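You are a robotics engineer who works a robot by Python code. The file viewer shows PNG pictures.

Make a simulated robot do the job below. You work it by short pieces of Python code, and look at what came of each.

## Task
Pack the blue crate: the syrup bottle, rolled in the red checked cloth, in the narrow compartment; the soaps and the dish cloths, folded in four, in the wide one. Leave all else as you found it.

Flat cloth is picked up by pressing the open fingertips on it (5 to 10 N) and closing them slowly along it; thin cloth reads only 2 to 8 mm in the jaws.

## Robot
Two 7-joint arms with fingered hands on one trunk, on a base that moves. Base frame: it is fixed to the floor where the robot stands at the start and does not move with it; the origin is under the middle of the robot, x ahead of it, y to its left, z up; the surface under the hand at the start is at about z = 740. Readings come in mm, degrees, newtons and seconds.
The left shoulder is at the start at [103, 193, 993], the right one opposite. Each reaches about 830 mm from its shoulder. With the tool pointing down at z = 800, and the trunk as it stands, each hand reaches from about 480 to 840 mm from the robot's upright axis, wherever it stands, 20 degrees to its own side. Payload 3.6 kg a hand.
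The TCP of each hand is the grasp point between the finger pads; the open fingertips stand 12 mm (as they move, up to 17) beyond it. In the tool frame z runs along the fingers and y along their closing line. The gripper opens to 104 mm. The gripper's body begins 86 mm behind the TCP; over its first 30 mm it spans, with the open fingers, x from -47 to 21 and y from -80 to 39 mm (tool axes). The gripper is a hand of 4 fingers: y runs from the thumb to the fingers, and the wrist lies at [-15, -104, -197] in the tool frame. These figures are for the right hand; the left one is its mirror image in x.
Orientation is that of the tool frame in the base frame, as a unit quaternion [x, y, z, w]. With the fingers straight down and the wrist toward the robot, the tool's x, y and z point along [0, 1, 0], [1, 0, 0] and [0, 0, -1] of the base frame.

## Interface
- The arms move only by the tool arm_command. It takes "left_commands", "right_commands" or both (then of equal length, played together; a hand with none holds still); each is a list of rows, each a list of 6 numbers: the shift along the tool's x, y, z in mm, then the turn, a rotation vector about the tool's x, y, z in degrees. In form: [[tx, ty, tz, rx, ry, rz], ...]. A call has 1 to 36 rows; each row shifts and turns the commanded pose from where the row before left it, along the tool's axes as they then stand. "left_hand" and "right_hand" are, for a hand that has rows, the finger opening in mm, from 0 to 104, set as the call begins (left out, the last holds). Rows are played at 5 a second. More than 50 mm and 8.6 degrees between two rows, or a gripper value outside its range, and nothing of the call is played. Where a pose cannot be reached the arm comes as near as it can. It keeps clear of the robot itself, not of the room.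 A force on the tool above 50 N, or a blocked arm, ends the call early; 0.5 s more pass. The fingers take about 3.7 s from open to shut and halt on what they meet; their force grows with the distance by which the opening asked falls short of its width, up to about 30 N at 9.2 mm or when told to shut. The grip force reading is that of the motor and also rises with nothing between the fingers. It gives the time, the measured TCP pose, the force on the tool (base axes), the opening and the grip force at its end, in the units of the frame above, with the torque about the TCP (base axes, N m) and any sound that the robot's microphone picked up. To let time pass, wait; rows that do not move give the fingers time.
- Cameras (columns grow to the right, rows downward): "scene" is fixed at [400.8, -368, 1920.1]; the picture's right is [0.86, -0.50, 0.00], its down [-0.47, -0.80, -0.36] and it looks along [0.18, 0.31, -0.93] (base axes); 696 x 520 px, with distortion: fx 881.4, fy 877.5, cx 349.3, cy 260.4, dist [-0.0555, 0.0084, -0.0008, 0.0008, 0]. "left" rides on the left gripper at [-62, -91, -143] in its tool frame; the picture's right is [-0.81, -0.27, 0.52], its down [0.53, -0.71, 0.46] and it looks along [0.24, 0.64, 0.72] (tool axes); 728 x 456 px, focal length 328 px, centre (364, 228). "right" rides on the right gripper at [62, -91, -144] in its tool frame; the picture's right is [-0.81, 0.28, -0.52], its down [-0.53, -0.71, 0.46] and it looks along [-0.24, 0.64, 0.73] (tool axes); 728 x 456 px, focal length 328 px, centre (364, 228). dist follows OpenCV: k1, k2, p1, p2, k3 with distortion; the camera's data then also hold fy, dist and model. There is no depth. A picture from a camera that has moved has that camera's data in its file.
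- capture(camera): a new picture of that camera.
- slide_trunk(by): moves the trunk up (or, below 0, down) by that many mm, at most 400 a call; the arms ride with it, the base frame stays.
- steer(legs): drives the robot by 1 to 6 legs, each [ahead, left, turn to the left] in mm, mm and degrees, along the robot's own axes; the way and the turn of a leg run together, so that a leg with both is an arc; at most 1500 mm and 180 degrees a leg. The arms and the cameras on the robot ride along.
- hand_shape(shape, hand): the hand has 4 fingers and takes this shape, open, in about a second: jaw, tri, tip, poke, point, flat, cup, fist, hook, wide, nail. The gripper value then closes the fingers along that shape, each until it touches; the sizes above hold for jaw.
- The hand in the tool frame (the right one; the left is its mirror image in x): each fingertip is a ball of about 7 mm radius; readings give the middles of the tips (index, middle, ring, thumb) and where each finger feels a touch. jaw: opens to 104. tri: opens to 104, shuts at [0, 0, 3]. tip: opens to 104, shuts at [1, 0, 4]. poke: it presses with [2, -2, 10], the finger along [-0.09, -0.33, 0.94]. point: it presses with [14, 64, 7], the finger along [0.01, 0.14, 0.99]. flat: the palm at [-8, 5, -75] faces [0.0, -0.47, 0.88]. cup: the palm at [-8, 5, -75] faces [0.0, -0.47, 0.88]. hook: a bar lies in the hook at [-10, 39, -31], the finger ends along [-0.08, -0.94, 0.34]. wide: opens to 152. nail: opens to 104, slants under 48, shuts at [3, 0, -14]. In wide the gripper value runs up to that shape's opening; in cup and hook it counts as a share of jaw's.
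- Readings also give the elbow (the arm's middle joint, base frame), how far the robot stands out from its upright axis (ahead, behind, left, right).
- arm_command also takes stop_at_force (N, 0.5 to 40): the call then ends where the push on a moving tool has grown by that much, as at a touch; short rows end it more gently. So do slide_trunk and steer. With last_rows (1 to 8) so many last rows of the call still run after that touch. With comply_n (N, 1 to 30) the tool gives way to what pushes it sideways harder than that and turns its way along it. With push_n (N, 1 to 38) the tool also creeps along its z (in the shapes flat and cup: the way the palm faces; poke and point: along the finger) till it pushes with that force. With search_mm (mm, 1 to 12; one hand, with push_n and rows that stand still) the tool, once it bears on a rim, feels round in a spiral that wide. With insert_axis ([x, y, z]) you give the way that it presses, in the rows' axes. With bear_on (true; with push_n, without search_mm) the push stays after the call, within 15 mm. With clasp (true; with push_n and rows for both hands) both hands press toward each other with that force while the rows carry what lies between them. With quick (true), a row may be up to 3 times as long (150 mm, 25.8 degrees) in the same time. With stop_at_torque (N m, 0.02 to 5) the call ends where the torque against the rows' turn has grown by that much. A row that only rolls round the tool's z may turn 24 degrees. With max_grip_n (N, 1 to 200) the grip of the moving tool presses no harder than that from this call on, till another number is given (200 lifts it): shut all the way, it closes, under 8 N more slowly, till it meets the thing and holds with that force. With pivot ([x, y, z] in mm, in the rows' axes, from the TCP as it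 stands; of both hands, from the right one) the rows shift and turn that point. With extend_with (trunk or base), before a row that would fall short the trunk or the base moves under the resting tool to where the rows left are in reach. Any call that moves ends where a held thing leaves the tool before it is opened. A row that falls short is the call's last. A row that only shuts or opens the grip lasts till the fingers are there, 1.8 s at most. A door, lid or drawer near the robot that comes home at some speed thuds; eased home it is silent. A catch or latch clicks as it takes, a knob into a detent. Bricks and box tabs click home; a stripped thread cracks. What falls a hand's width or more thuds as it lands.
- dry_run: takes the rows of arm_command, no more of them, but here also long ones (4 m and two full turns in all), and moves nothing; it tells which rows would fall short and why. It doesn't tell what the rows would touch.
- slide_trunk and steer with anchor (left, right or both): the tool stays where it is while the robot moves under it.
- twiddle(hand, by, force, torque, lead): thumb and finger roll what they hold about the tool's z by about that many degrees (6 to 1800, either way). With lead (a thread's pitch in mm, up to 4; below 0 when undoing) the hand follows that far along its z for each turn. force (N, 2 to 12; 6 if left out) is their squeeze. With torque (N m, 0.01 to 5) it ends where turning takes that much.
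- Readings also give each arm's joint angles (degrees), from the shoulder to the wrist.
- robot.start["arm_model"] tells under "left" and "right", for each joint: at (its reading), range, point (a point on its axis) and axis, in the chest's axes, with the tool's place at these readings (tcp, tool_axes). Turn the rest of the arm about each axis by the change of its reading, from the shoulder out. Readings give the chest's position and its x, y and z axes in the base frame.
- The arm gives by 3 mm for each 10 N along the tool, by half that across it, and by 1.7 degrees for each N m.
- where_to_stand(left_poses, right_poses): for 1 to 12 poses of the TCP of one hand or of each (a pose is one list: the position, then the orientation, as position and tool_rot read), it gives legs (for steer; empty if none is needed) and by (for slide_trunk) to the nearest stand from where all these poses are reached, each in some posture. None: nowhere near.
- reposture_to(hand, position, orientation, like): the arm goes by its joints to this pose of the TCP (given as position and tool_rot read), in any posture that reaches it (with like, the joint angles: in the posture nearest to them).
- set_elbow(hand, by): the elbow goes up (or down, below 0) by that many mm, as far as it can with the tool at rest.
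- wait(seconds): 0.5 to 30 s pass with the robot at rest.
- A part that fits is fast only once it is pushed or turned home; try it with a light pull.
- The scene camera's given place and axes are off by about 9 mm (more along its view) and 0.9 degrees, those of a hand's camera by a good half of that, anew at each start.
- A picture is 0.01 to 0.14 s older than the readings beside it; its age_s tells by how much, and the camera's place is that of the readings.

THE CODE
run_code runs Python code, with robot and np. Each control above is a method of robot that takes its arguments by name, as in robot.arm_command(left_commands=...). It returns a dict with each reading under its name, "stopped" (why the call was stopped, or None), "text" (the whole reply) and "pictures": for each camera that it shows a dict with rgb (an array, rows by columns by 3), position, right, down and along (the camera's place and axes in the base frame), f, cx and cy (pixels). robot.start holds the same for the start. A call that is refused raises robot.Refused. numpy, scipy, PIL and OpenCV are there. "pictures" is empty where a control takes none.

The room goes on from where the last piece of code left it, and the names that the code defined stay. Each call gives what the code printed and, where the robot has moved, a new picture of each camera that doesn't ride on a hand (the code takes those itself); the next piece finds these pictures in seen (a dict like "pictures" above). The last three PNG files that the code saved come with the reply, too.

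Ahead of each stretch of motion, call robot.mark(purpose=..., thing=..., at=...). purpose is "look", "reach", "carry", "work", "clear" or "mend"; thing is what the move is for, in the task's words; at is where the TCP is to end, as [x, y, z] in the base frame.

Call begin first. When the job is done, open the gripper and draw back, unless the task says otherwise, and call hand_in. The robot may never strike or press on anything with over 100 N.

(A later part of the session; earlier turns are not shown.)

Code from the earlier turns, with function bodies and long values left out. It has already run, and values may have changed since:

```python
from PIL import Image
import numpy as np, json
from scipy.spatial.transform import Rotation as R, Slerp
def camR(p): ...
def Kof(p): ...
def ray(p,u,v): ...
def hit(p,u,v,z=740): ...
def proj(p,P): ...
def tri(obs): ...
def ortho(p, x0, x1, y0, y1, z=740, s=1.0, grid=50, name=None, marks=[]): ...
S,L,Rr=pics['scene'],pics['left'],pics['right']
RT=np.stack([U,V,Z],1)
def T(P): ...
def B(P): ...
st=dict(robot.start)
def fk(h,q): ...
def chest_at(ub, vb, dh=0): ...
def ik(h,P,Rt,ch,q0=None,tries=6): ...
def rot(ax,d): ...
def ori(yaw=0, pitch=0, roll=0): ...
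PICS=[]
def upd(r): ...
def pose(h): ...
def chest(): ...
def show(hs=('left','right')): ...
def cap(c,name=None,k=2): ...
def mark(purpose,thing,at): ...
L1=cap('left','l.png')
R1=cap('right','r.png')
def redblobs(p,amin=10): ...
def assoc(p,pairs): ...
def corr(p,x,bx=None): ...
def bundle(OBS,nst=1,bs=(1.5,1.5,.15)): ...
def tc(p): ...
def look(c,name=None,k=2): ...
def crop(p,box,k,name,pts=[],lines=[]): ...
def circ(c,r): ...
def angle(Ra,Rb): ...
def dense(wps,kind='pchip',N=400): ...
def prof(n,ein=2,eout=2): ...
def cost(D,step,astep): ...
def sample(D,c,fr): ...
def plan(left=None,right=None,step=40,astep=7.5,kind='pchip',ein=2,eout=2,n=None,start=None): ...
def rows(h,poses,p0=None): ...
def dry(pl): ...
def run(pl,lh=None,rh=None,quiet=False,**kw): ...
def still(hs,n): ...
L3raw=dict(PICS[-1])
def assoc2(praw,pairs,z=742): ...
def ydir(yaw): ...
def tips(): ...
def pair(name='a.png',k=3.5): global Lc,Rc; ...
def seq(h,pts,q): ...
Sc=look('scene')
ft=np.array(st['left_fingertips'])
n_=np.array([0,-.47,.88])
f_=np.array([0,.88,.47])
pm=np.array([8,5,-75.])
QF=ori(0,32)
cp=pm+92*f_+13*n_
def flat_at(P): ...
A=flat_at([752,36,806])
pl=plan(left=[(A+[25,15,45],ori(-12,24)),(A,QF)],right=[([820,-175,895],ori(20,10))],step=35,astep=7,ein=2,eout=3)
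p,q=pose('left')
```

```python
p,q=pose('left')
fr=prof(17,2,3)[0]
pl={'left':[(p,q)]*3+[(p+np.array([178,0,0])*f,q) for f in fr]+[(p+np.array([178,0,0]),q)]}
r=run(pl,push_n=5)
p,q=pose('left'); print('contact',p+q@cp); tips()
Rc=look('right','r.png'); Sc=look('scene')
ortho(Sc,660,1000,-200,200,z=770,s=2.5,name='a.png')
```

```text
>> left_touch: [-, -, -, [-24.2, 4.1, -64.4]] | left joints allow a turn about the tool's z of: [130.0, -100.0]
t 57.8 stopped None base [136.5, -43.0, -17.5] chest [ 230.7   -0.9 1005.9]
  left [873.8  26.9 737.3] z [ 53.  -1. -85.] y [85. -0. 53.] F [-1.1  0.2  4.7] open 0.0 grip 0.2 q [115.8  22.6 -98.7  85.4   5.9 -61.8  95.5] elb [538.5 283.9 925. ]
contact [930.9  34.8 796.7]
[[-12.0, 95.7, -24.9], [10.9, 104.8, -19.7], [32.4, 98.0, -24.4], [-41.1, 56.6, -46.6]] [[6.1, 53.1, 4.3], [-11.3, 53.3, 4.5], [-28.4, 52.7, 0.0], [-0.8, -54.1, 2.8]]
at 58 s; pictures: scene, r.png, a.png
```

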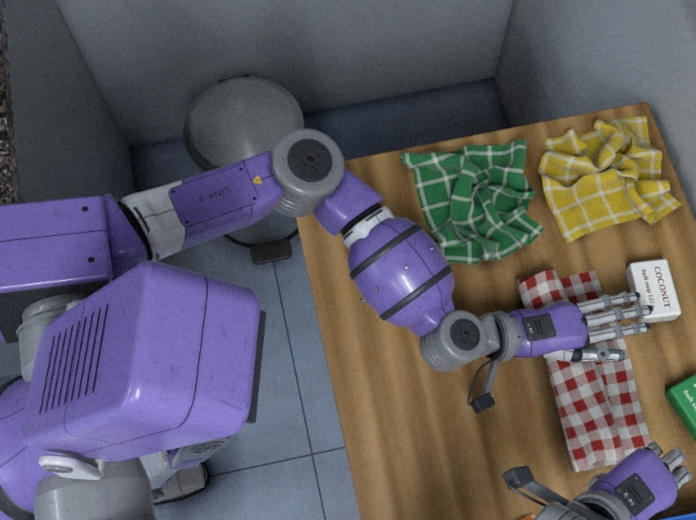

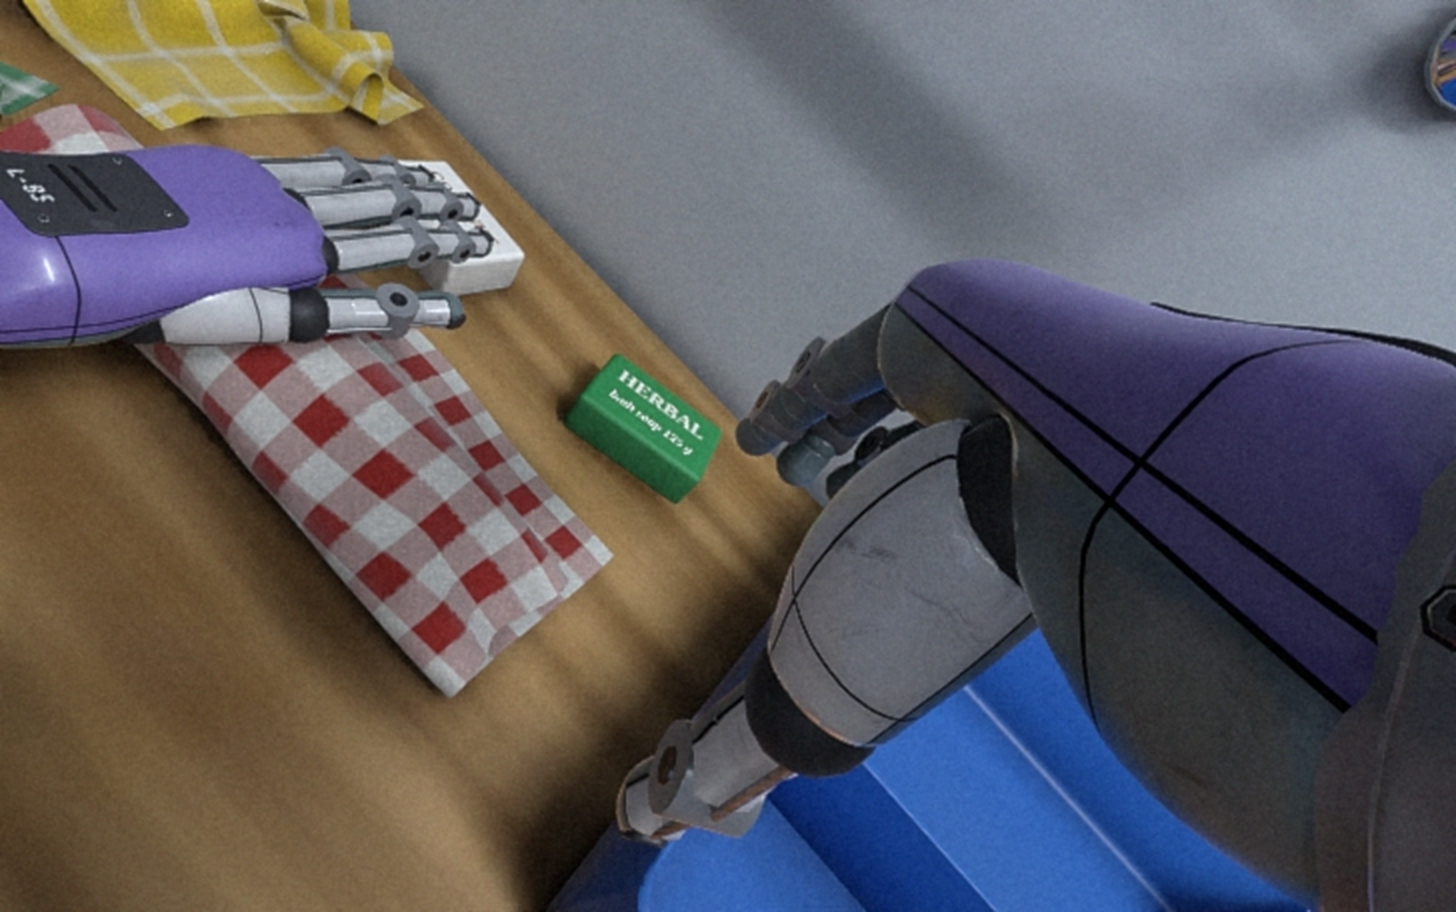

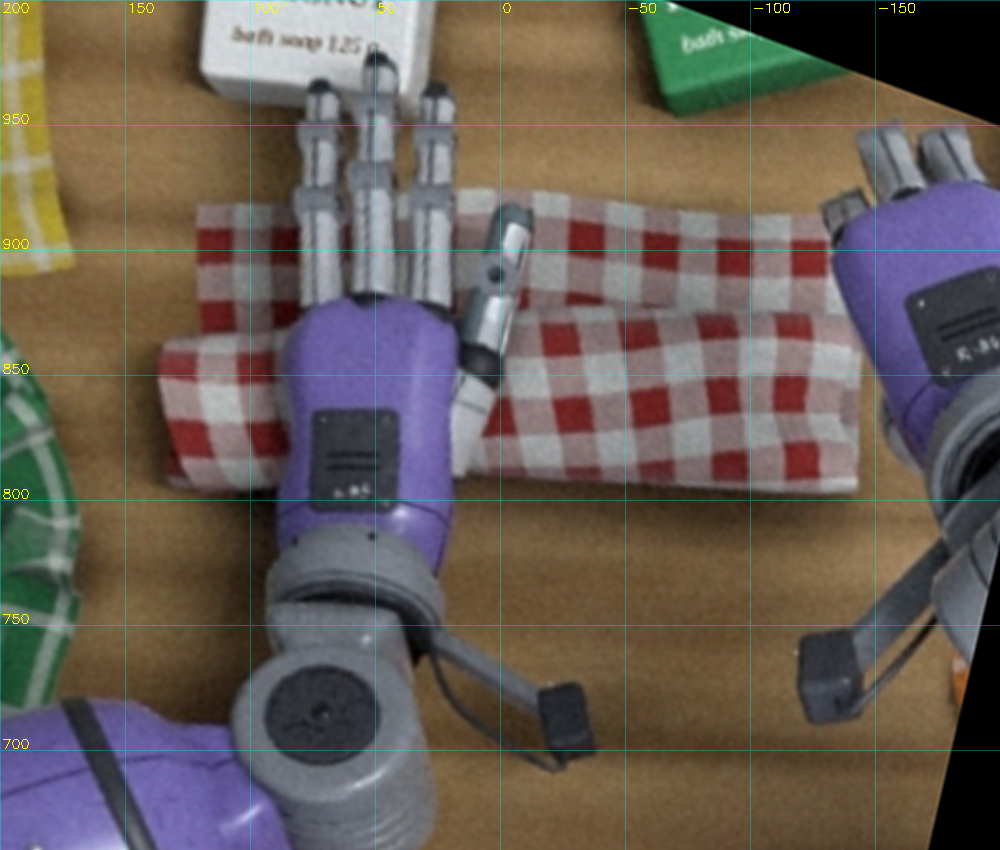

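```python
p,q=pose('left')
pl=plan(left=[(p+[-2,0,14],QF),(p+[-45,0,20],QF),(p+[-88,0,10],QF),(p+[-92,0,0],QF)],step=22,ein=2,eout=2)
r=run(pl)
Sc=look('scene')
p,q=pose('left'); print('contact',p+q@cp)
ortho(Sc,660,1000,-200,200,z=770,s=2.5,name='a.png')
```

```text
>> left joints allow a turn about the tool's z of: [90.0, -100.0]
t 60.3 stopped None base [136.4, -42.9, -17.5] chest [ 230.8   -0.8 1006.6]
  left [781.1  26.8 734.4] z [ 53.   1. -85.] y [85.  0. 53.] F [-0.7  0.3  0.5] open 0.0 grip 0.0 q [ 113.8   28.5 -100.7  107.8    1.5  -79.1   99. ] elb [525.1 314.2 917. ]
contact [838.   34.8 794. ]
at 60 s; pictures: scene, a.png
```

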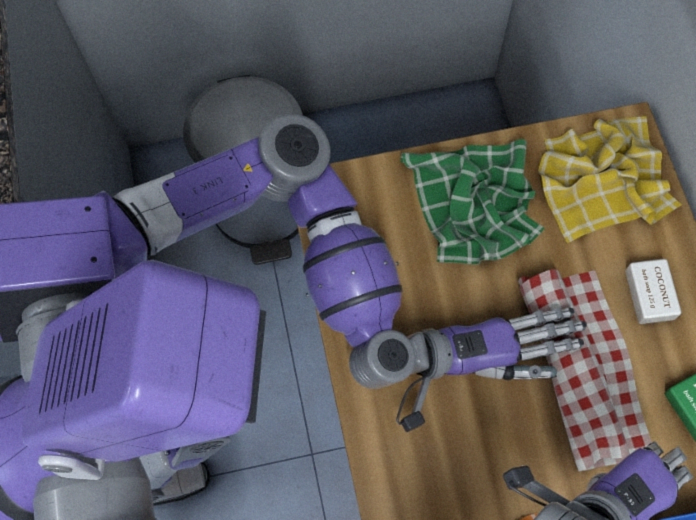

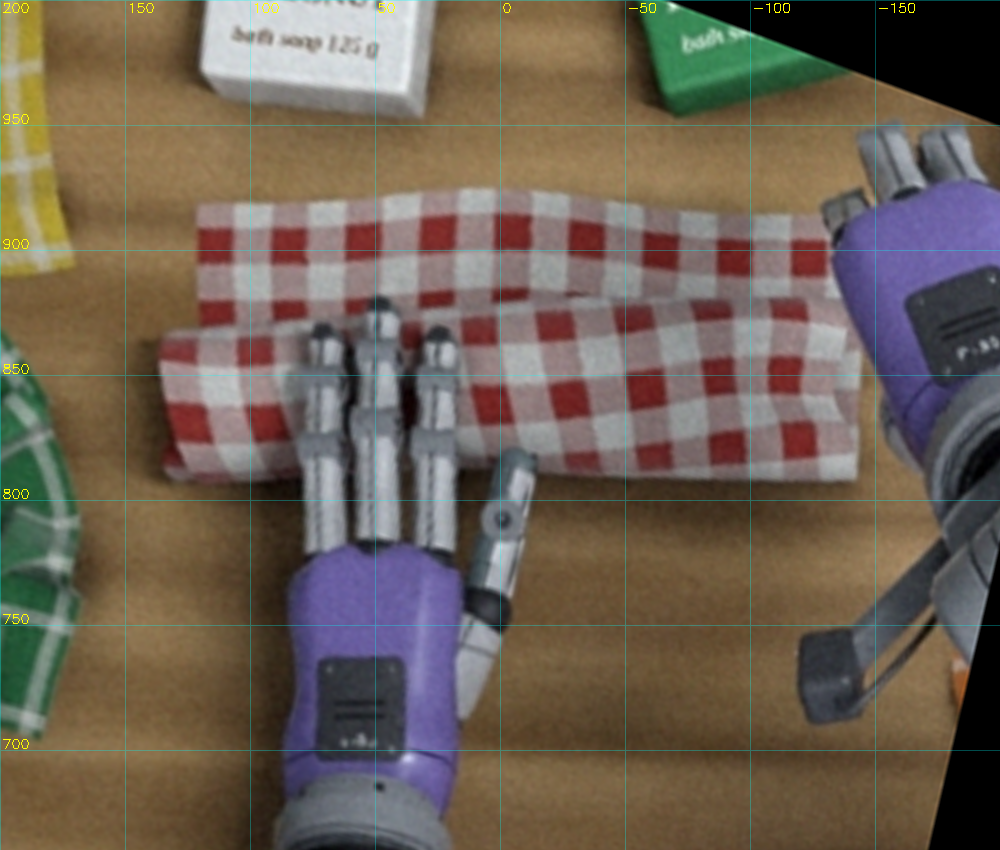

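```python
p,q=pose('left')
mark('work','syrup bottle',p+[168,0,0])
fr=prof(17,2,4)[0]
pl={'left':[(p,q)]*5+[(p+np.array([168,0,0])*f,q) for f in fr]+[(p+np.array([168,0,0]),q)]}
r=run(pl,push_n=5)
p,q=pose('left'); print('contact',p+q@cp); tips()
Rc=look('right','r.png'); Sc=look('scene')
ortho(Sc,760,1060,-200,200,z=770,s=2.5,name='a.png')
```

```text
>> left joints allow a turn about the tool's z of: [70.0, -50.0]
t 65.4 stopped None base [136.5, -43.0, -17.5] chest [ 230.6   -0.8 1006.6]
  left [949.7  26.9 736.6] z [ 53.   0. -85.] y [85.  0. 53.] F [-1.2  0.2  3.4] open 0.0 grip 0.0 q [113.9  12.6 -93.2  59.    8.4 -46.6  87.5] elb [547.6 230.2 916. ]
contact [1006.7   35.1  796.1]
[[-11.5, 95.8, -24.8], [10.9, 104.8, -19.7], [32.8, 97.1, -23.7], [-36.4, 58.7, -46.8]] [[6.1, 53.1, 4.3], [-11.3, 53.3, 4.5], [-28.4, 52.7, 0.0], [-0.8, -54.1, 2.8]]
at 66 s; pictures: scene, r.png, a.png
```

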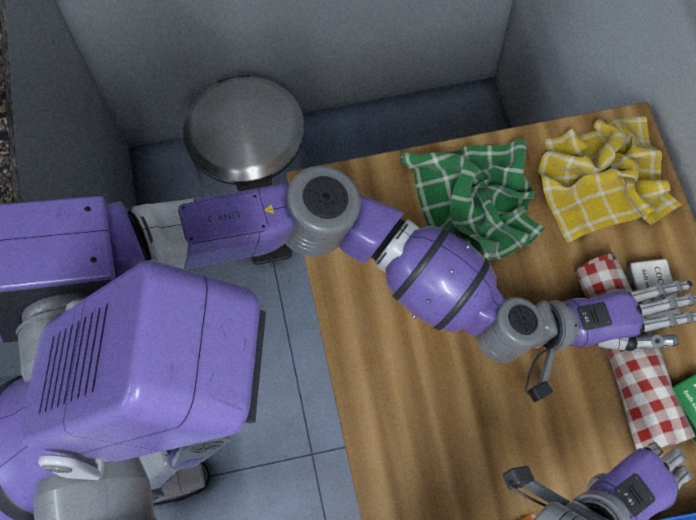

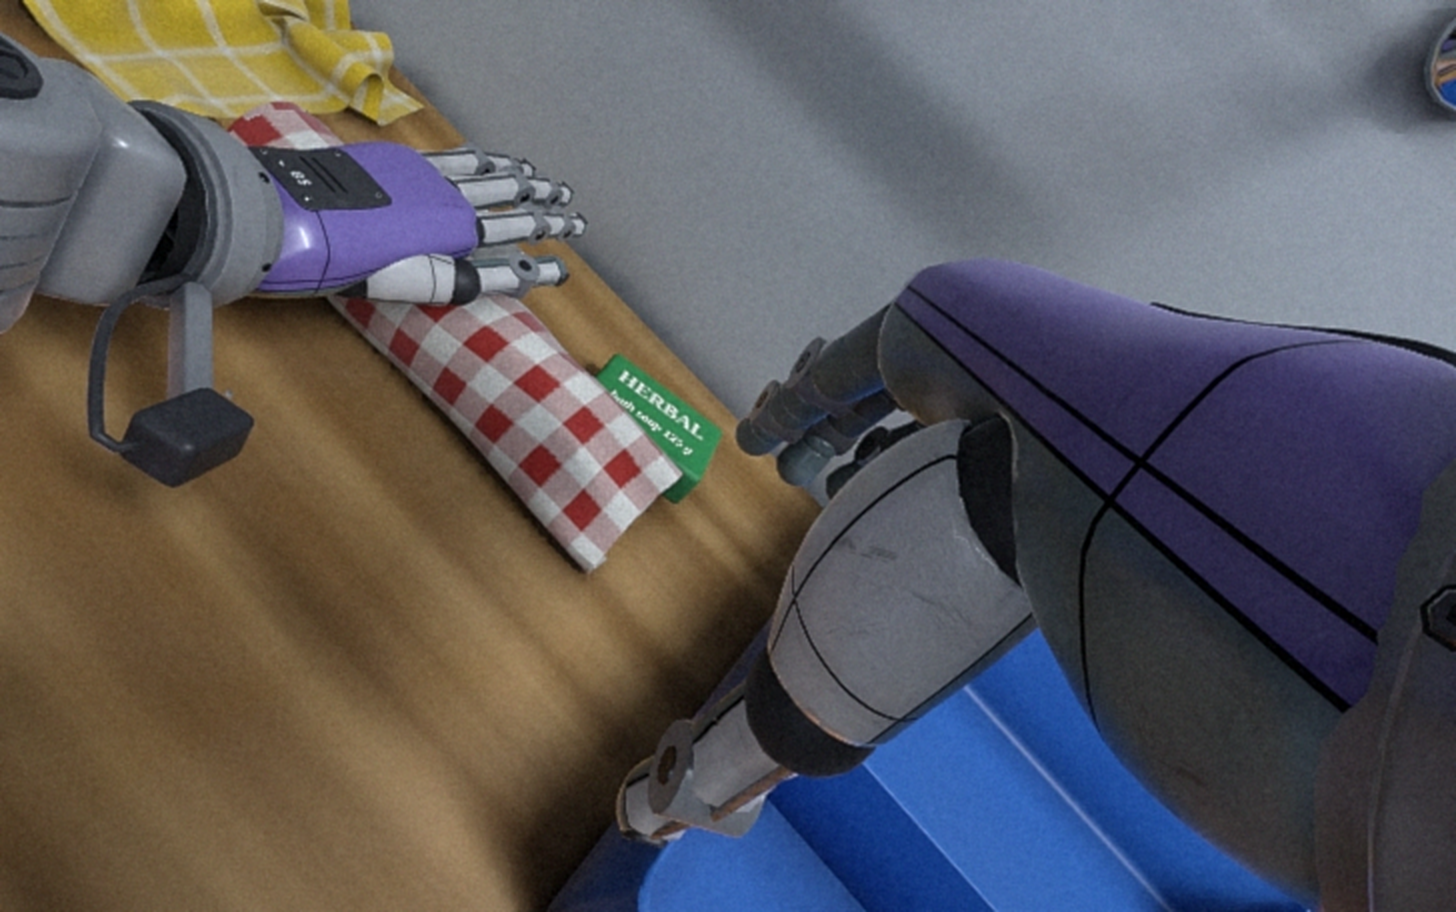

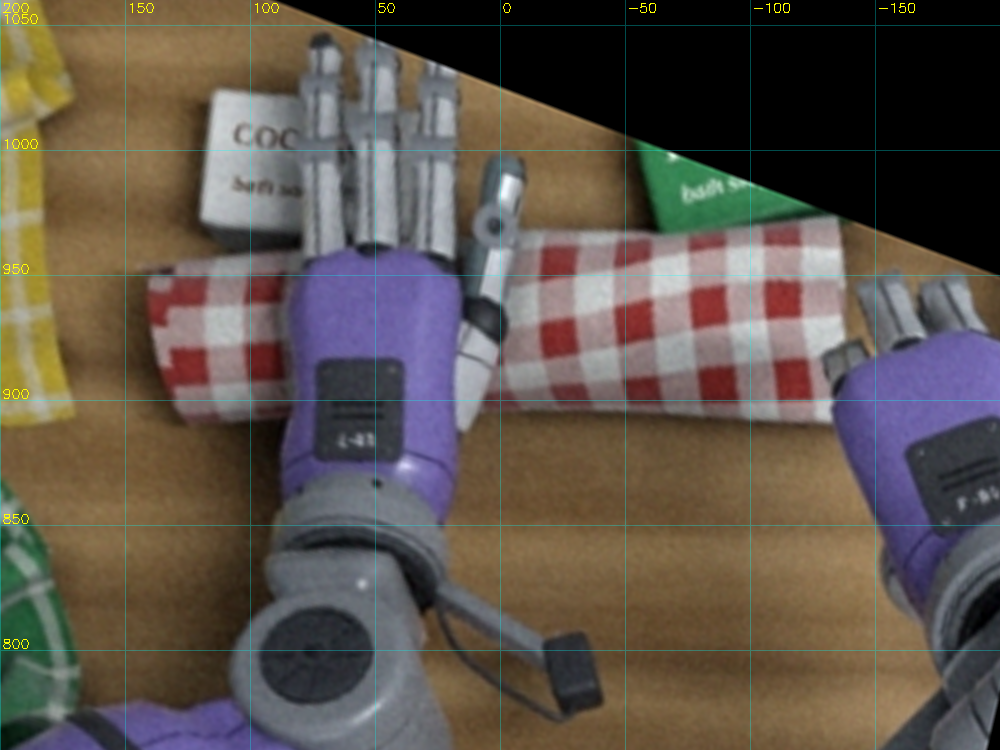

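```python
p,q=pose('left')
pl=plan(left=[(p+[-3,0,18],QF),([880,110,820],ori(-8,22)),([760,230,900],ori(-25,5))],
        right=[([835,-150,893],ori(18,13)),([890,-25,860],ori(6,20))],step=35,ein=3,eout=3)
dry(pl)
mark('reach','syrup bottle',[890,-25,860])
r=run(pl)
r=upd(robot.hand_shape(shape='jaw',hand='left'))
Rc=look('right','r.png'); Sc=look('scene'); Lc=look('left'); Lpark=Lc
ortho(Sc,830,1060,-200,200,z=770,s=2.5,name='a.png')
R0c,R1c,L1c,L3c=tc(PICS[2]),tc(R1),tc(L1),tc(L3raw)
def crate_lines(x):
    u0,v0,yaw,Lv,Wu,H,d=x; Rz=rot([0,0,1],yaw)
    f=lambda a,b,z:np.array([u0,v0,0])+Rz@np.array([a,-b,0])+[0,0,z]
    ls=[]
    for z in (740,H): ls.append(np.array([f(0,0,z),f(0,Lv,z),f(Wu,Lv,z),f(Wu,0,z),f(0,0,z)]))
    ls.append(np.array([f(d,0,744),f(d,0,H),f(d,Lv,H),f(d,Lv,744),f(d,0,744)]))
    return ls
CR=[779,-219,-2.4,340,287,820,107]
ls=crate_lines(CR)
ims=[crop(R1c,(230,80,450,330),3,None,lines=ls),crop(R0c,(360,200,580,450),3,None,lines=ls),crop(L3c,(390,240,540,365),6,None,lines=ls)]
Image.fromarray(np.hstack(ims)).save('b.png')
```

```text
DRY 13 right hand would fall short: row 8, 9, 10, 11, 12, 13 (row 8: joint 2 at its end (1 is at the shoulder); short by 3.0 mm and 0.0 degrees; another posture of the arm reaches the last pose; with extend_with the robot looks for a place from which the rows are in reach)
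left fingertips at the last pose, as now bent (base frame): [[855.0, -74.0, 931.0], [878.0, -64.0, 927.0], [886.0, -41.0, 930.0], [809.0, -65.0, 949.0]]
right fingertips at the last pose, as now bent (base frame): [[896.0, -288.0, 875.0], [893.0, -305.0, 875.0], [888.0, -321.0, 878.0], [796.0, -275.0, 839.0]]
>> right hand out of reach, approached as far as the arm can: row 8 (row 8: joint 2 at its end (1 is at the shoulder); short by 3.0 mm and 0.0 degrees) | left joints allow a turn about the tool's z of: [100.0, -140.0] | right joints allow a turn about the tool's z of: [0.0, -40.0]
t 68.2 stopped None base [136.5, -42.9, -17.5] chest [ 230.9   -0.8 1006.1]
  left [837.1 156.3 850.3] z [ 27.  -6. -96.] y [ 93. -23.  28.] F [-0.3  0.3 -0.2] open 0.0 grip 0.1 q [133.1  48.  -93.6  96.5  55.6 -49.   49.6] elb [ 478.   403.4 1011. ]
  right [869.6 -81.4 879.4] z [ 31.   6. -95.] y [93. 19. 31.] F [-0.   0.1 -0.1] open 91.6 grip 0.1 q [-47.8 146.6  91.5  87.2  50.8 -55.6  54.5] elb [ 521.6 -341.4 1014. ]
at 70 s; pictures: scene, r.png, a.png
```

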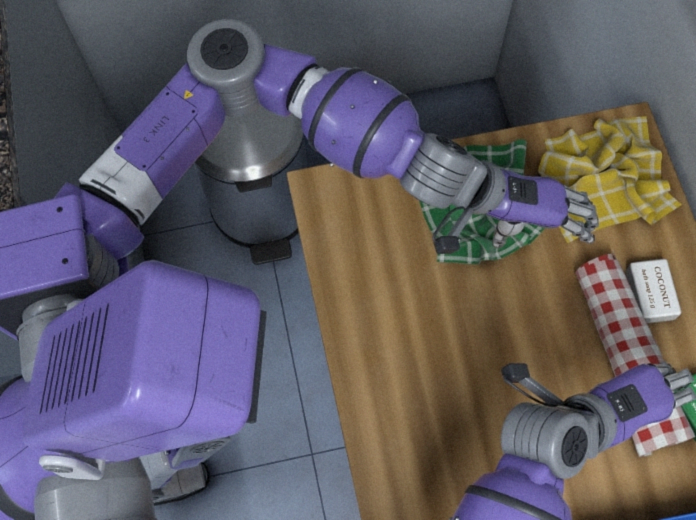

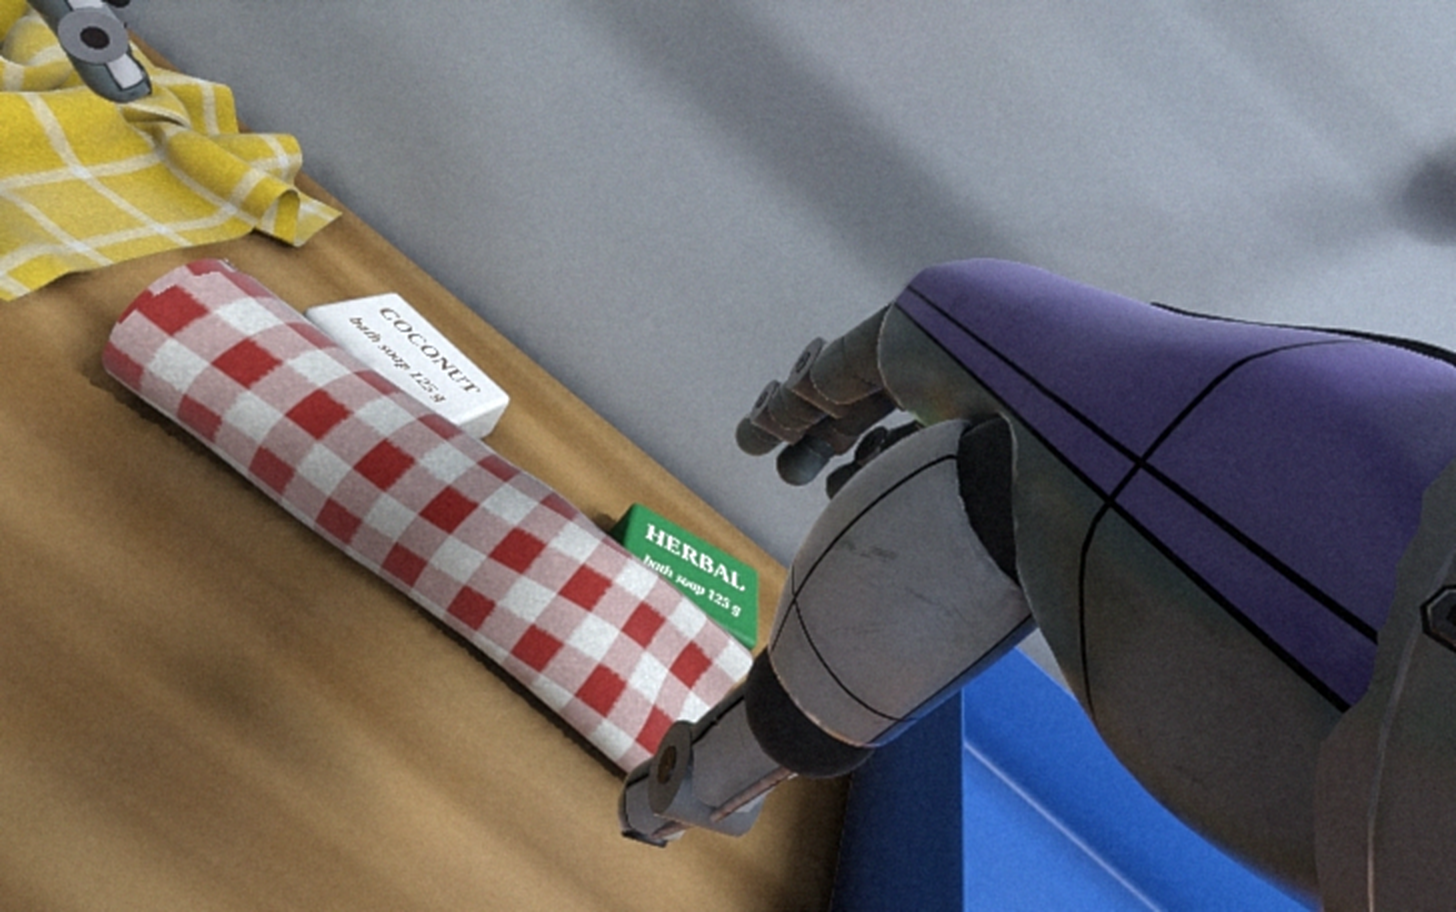

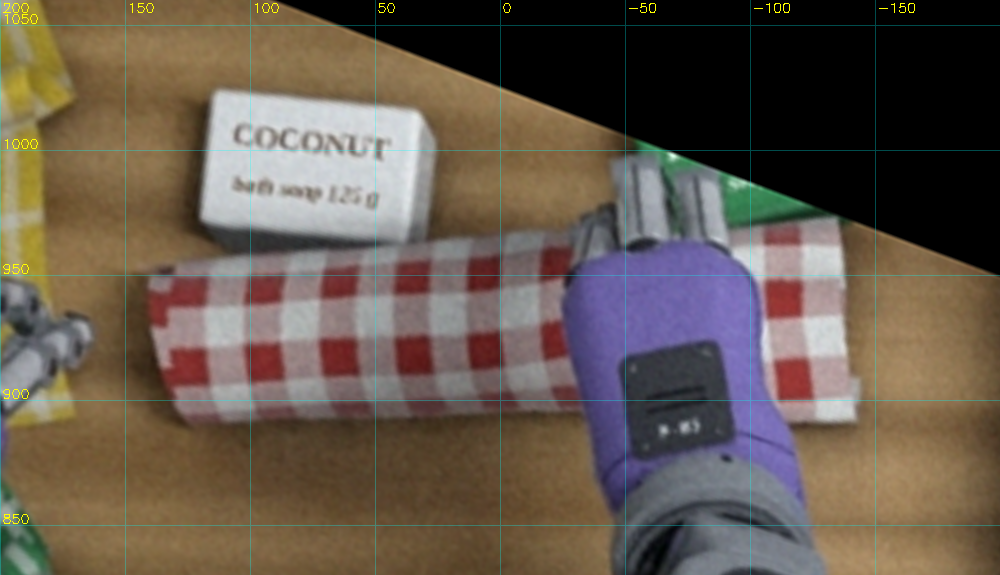

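```python
R0c,R1c,L1c,L3c=tc(PICS[2]),tc(R1),tc(L1),tc(L3raw)
ims=[crop(R1c,(230,80,450,330),3,None,lines=ls),crop(R0c,(360,200,580,450),3,None,lines=ls),crop(L3c,(390,240,540,365),6,None,lines=ls)]
Image.fromarray(np.hstack(ims)).save('b.png')
QN={'left':[110,30,-70,100,50,-80,50],'right':[110,30,-70,100,50,-80,50]}
for ub,vb in ((230,-170),(250,-200)):
    ch=chest_at(ub,vb); print('stand',ub,vb)
    for n,h,P,Rt in [('roll','left',[927,20,765],ori(0)),('narrow','left',[825,-372,775],ori(-2)),('soapW','left',[993,77,755],ori(-4,10)),('soapG','left',[997,-90,755],ori(13,10)),
        ('wideL','left',[970,-285,760],ori(-2,10)),('wideR','left',[970,-500,760],ori(-45,10)),('yellow','left',[920,210,752],ori(0)),('orange','right',[690,-230,760],ori(30)),('grey','right',[690,-450,760],ori(0)),
        ('foldR','right',[950,-110,752],ori(45)),('foldRn','right',[720,-110,752],ori(45)),('foldLn','left',[720,40,752],ori(-45)),('crateR','right',[1015,-430,770],ori(0))]:
        print(n,*ik(h,P,Rt,ch,QN[h]))
q0=np.array(st['right_joint angles']); ch=chest()
for P,Rt,like in [([560,-400,930],ori(20),[80,70,-30,120,70,-70,50]),([520,-450,930],ori(10),[60,70,-20,120,70,-70,50]),([560,-450,930],ori(10,20),[40,70,0,120,70,-60,50])]:
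    e,q1,el=ik('right',P,Rt,ch,like); print(P,e,q1,el)
    for s in np.linspace(0,1,7):
        p,_,pts=fk('right',q0+(q1-q0)*s); print('   ',ch[0]+ch[1]@p,ch[0]+ch[1]@pts[3])
print(T(hit(S,250/2,985/2,0)),T(hit(S,240/2,850/2,400)))
```

```text
stand 230 -170
roll 0.0 [110.8  38.6 -67.7  82.2  50.7 -70.5  42.1] [584.9 196.  925.1]
narrow 0.0 [123.6 -13.6 -87.6  63.6  48.4 -81.9  77.3] [628.3 -79.2 969.6]
soapW 0.0 [102.5  35.1 -52.2  66.5  46.  -55.9  21.1] [582.4 183.2 892.1]
soapG 0.0 [111.5  13.9 -69.5  61.2  27.6 -70.4  61.4] [632.  71. 913.]
wideL 0.0 [117.3  -9.7 -78.7  42.6  34.3 -62.   58.9] [631.1 -58.4 940.8]
wideR 77.2 [ 118.8  -23.   -90.    26.6 -109.8   25.9 -165.6] [ 604.9 -126.2  947.3]
yellow 0.0 [102.8  52.3 -54.5  69.9  62.7 -61.9  12.9] [529.4 254.9 918. ]
orange 0.0 [110.2  48.6 -78.4 135.   49.7 -75.4  56.7] [ 551.2 -577.8  927.9]
grey 0.0 [ 83.9  84.7 -52.2 137.   51.9 -66.4  58.2] [ 382.6 -671.1  969.3]
foldR 0.0 [116.2   2.1 -68.7  42.4  72.  -58.   -9.3] [ 641.  -346.9  937.7]
foldRn 0.0 [111.2  26.9 -79.7 116.1  52.1 -71.2  44.2] [ 612.8 -478.2  912.2]
foldLn 0.0 [ 74.7  66.5 -35.5 122.   76.  -65.4  -0.7] [434.9 302.  894.3]
crateR 0.0 [114.9  24.2 -55.3  39.8  53.  -61.7  10.9] [ 623.3 -468.4  940.9]
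stand 250 -200
roll 0.0 [109.1  44.9 -66.6  87.9  52.2 -70.2  41.6] [583.4 193.7 924.9]
narrow 0.0 [124.8  -6.3 -89.6  77.1  49.7 -84.8  83.1] [659.2 -70.7 974.1]
soapW 0.0 [100.3  41.3 -51.7  72.   48.8 -55.7  20.8] [581.8 181.1 891.7]
soapG 0.0 [109.9  21.5 -69.8  71.8  28.5 -72.9  63. ] [641.1  81.5 907.7]
wideL 0.0 [114.8   0.1 -77.5  60.2  31.5 -68.8  62.7] [657.7 -35.5 926. ]
wideR 48.0 [ 119.8  -23.   -90.    25.4 -104.5   29.9 -170.5] [ 625.6 -156.2  951.9]
yellow 0.0 [100.9  57.3 -53.6  72.1  66.  -60.8  10.3] [528.  242.4 921.4]
orange 0.0 [112.4  42.7 -81.8 137.1  47.1 -79.7  64.1] [ 593.4 -583.   929. ]
grey 0.0 [ 89.5  82.3 -58.5 143.1  48.5 -71.9  65. ] [ 414.4 -698.4  963.1]
foldR 0.0 [115.8   1.7 -71.2  48.5  69.3 -58.   -1.4] [ 660.2 -374.1  934.7]
foldRn 0.0 [113.   21.9 -82.7 116.6  50.  -73.   50.4] [ 643.6 -481.9  917.2]
foldLn 0.0 [ 78.   78.3 -43.6 123.9  83.2 -55.4  -4.2] [422.3 294.  942.3]
crateR 0.0 [112.5  28.2 -58.8  54.2  51.5 -65.3  21.7] [ 633.  -517.8  929.2]
[560, -400, 930] 0.0 [101.  106.4 -42.6 117.  109.4 -68.1  -4.3] [ 193.9 -498.2 1044.5]
    [869.5 -81.5 879.4] [ 521.5 -341.7 1013.5]
    [ 852.2 -193.1  954.4] [ 475.2 -374.3 1107.8]
    [ 798.2 -322.  1017.2] [ 397.7 -406.8 1166. ]
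    [ 713.2 -426.8 1040.8] [ 310.9 -437.3 1179.5]
    [ 630.8 -477.1 1016.1] [ 238.4 -463.7 1152.1]
    [ 580.3 -463.6  967.2] [ 197.5 -484.3 1099.7]
    [ 560. -400.  930.] [ 193.9 -498.2 1044.5]
[520, -450, 930] 0.0 [111.7 115.3 -53.5 117.2 108.9 -68.6  -3.8] [ 143.  -485.3 1042.3]
    [869.5 -81.5 879.4] [ 521.5 -341.7 1013.5]
    [ 852.5 -188.3  961. ] [ 475.8 -367.9 1116.3]
    [ 796.6 -324.1 1035.3] [ 393.1 -395.6 1182.7]
    [ 700.3 -443.5 1070.2] [ 296.2 -423.1 1200.9]
    [ 600.7 -510.  1046. ] [ 210.4 -448.2 1172.6]
    [ 538.4 -508.9  984.5] [ 156.3 -469.3 1112.1]
    [ 520. -450.  930.] [ 143.  -485.3 1042.3]
[560, -450, 930] 0.0 [ 19.   59.2  66.3 120.8  86.4 -83.7  -4.4] [ 211.3 -474.9  860.5]
    [869.5 -81.5 879.4] [ 521.5 -341.7 1013.5]
    [ 852.6 -219.4  944.8] [ 468.4 -406.4 1052.4]
    [ 799.8 -336.2  991.4] [ 399.  -457.4 1065.5]
    [ 727.1 -421.6 1008.7] [ 326.1 -491.4 1048.4]
    [ 653.5 -469.2  996.7] [ 263.5 -506.2 1002.8]
    [ 595.2 -477.5  965.2] [ 222.8 -500.6  936.2]
    [ 560. -450.  930.] [ 211.3 -474.9  860.5]
[73.1 80.   0. ] [168.5 130.7 400. ]
at 70 s; pictures: none, as the robot has not moved
```

View /workdir/runs/start0/b.png

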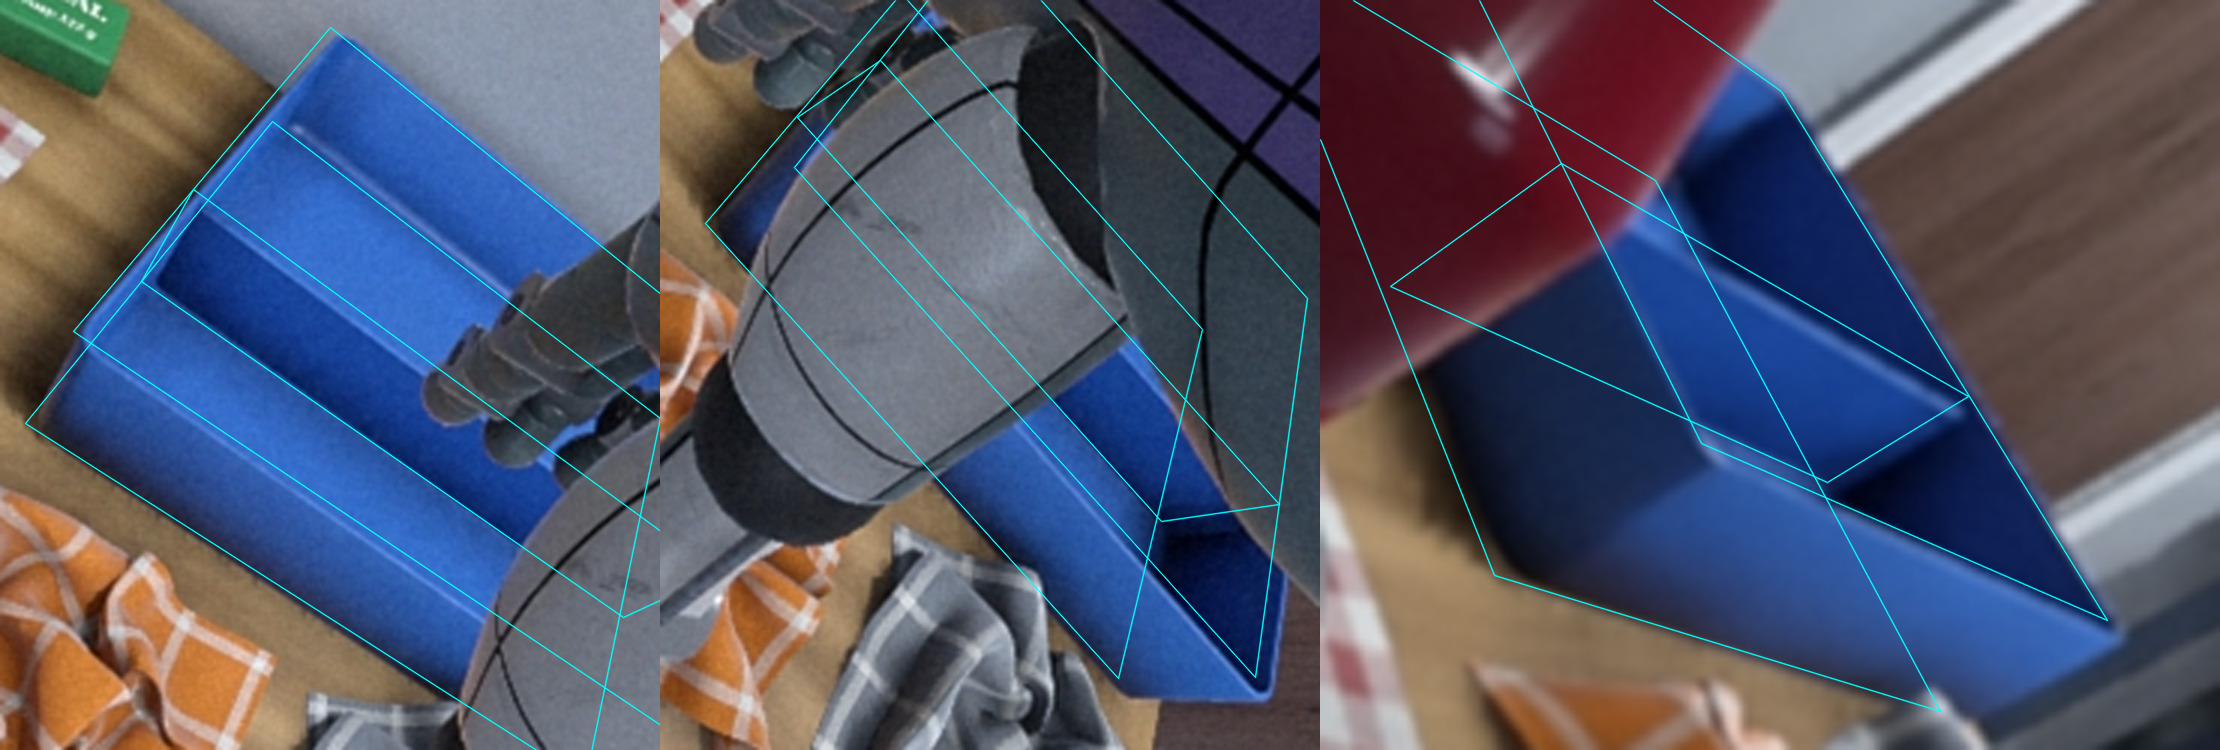

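```python
def quatB(Rt): return [float(x) for x in R.from_matrix(RT@Rt).as_quat()]
def go(pl,**kw):
    r=robot.dry_run(**{h+'_commands':rows(h,v) for h,v in pl.items()})
    if 'every row is in reach' not in r['text']: raise RuntimeError(r['text'])
    return run(pl,**kw)
P=[560,-430,930];Rt=ori(10,10)
e,q1,el=ik('right',P,Rt,chest(),[50,65,10,120,80,-75,10],tries=1); print(e,q1,el)
mark('clear','syrup bottle',P)
r=upd(robot.reposture_to(hand='right',position=[float(x) for x in B(P)],orientation=quatB(Rt),like=[float(x) for x in q1])); show()
Rc=look('right','r.png')
```

```text
0.0 [ -2.2  70.4  77.  120.7  91.3 -80.3   3.5] [ 199.5 -496.7  930.1]
t 73.0 stopped None base [136.5, -42.9, -17.5] chest [ 230.9   -0.8 1006.5]
  left [837.8 156.8 849.4] z [ 27.  -6. -96.] y [ 93. -23.  28.] F [-0.5  0.2  0.2] open 95.2 grip 0.0 q [133.   47.9 -93.7  96.3  55.6 -48.8  49.5] elb [ 478.   403.4 1011. ]
  right [ 559.6 -430.3  929.8] z [ 17.   3. -98.] y [97. 17. 17.] F [-0.1  0.1 -0.3] open 91.6 grip 0.1 q [  0.1  70.1  75.2 120.7  90.8 -81.2   3.3] elb [ 202.  -496.6  927. ]
at 73 s; pictures: scene, r.png
```

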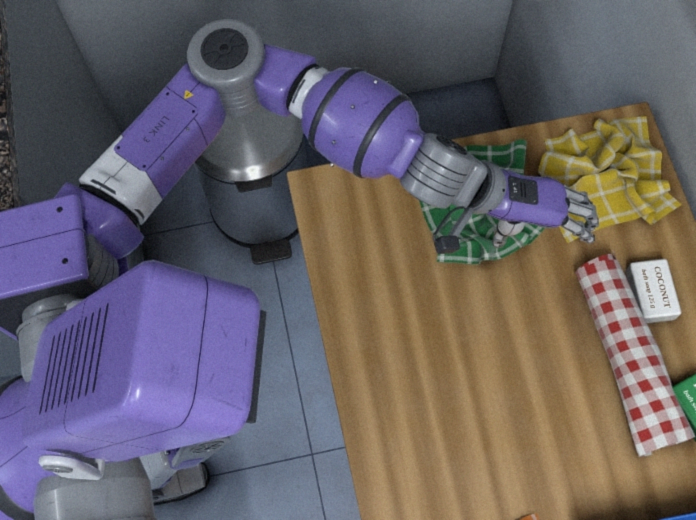

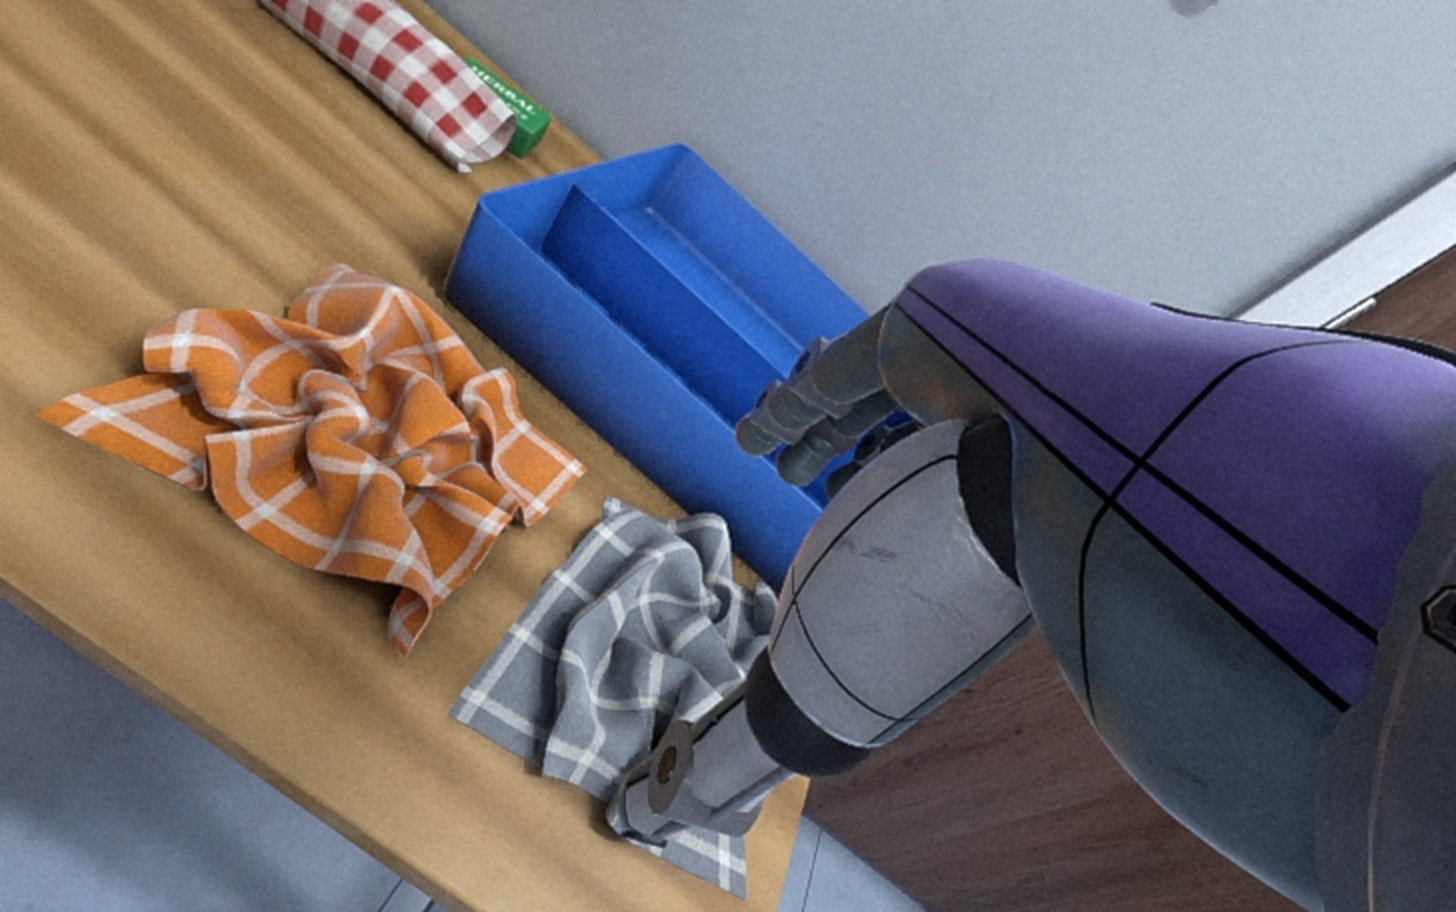

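```python
R2c=Rc; S2c=look('scene')
mark('reach','syrup bottle',[933,-18,850])
r=upd(robot.steer(legs=[[96,-175,0]])); show()
Lc=look('left','l.png'); Rc=look('right'); R3c=Rc; Sc=look('scene')
ims=[crop(R2c,(200,50,440,310),3,None,lines=ls),crop(R3c,(0,0,364,260),3,None,lines=ls)]
Image.fromarray(np.hstack(ims)).save('b.png')
```

```text
t 77.7 stopped None base [172.4, -239.2, -17.3] chest [ 325.8 -175.9 1006.5]
  left [932.9 -19.3 849.6] z [ 27.  -6. -96.] y [ 93. -23.  28.] F [-0.3  0.3 -0.1] open 95.2 grip 0.1 q [133.   47.9 -93.7  96.3  55.6 -48.8  49.5] elb [ 573.5  227.6 1011. ]
  right [ 654.  -605.9  930. ] z [ 17.   3. -99.] y [97. 17. 17.] F [ 0.   0.  -0.2] open 91.6 grip 0.0 q [  0.1  70.3  75.3 120.6  90.8 -81.3   3.5] elb [ 296.3 -671.7  928. ]
at 79 s; pictures: scene, l.png, b.png
```

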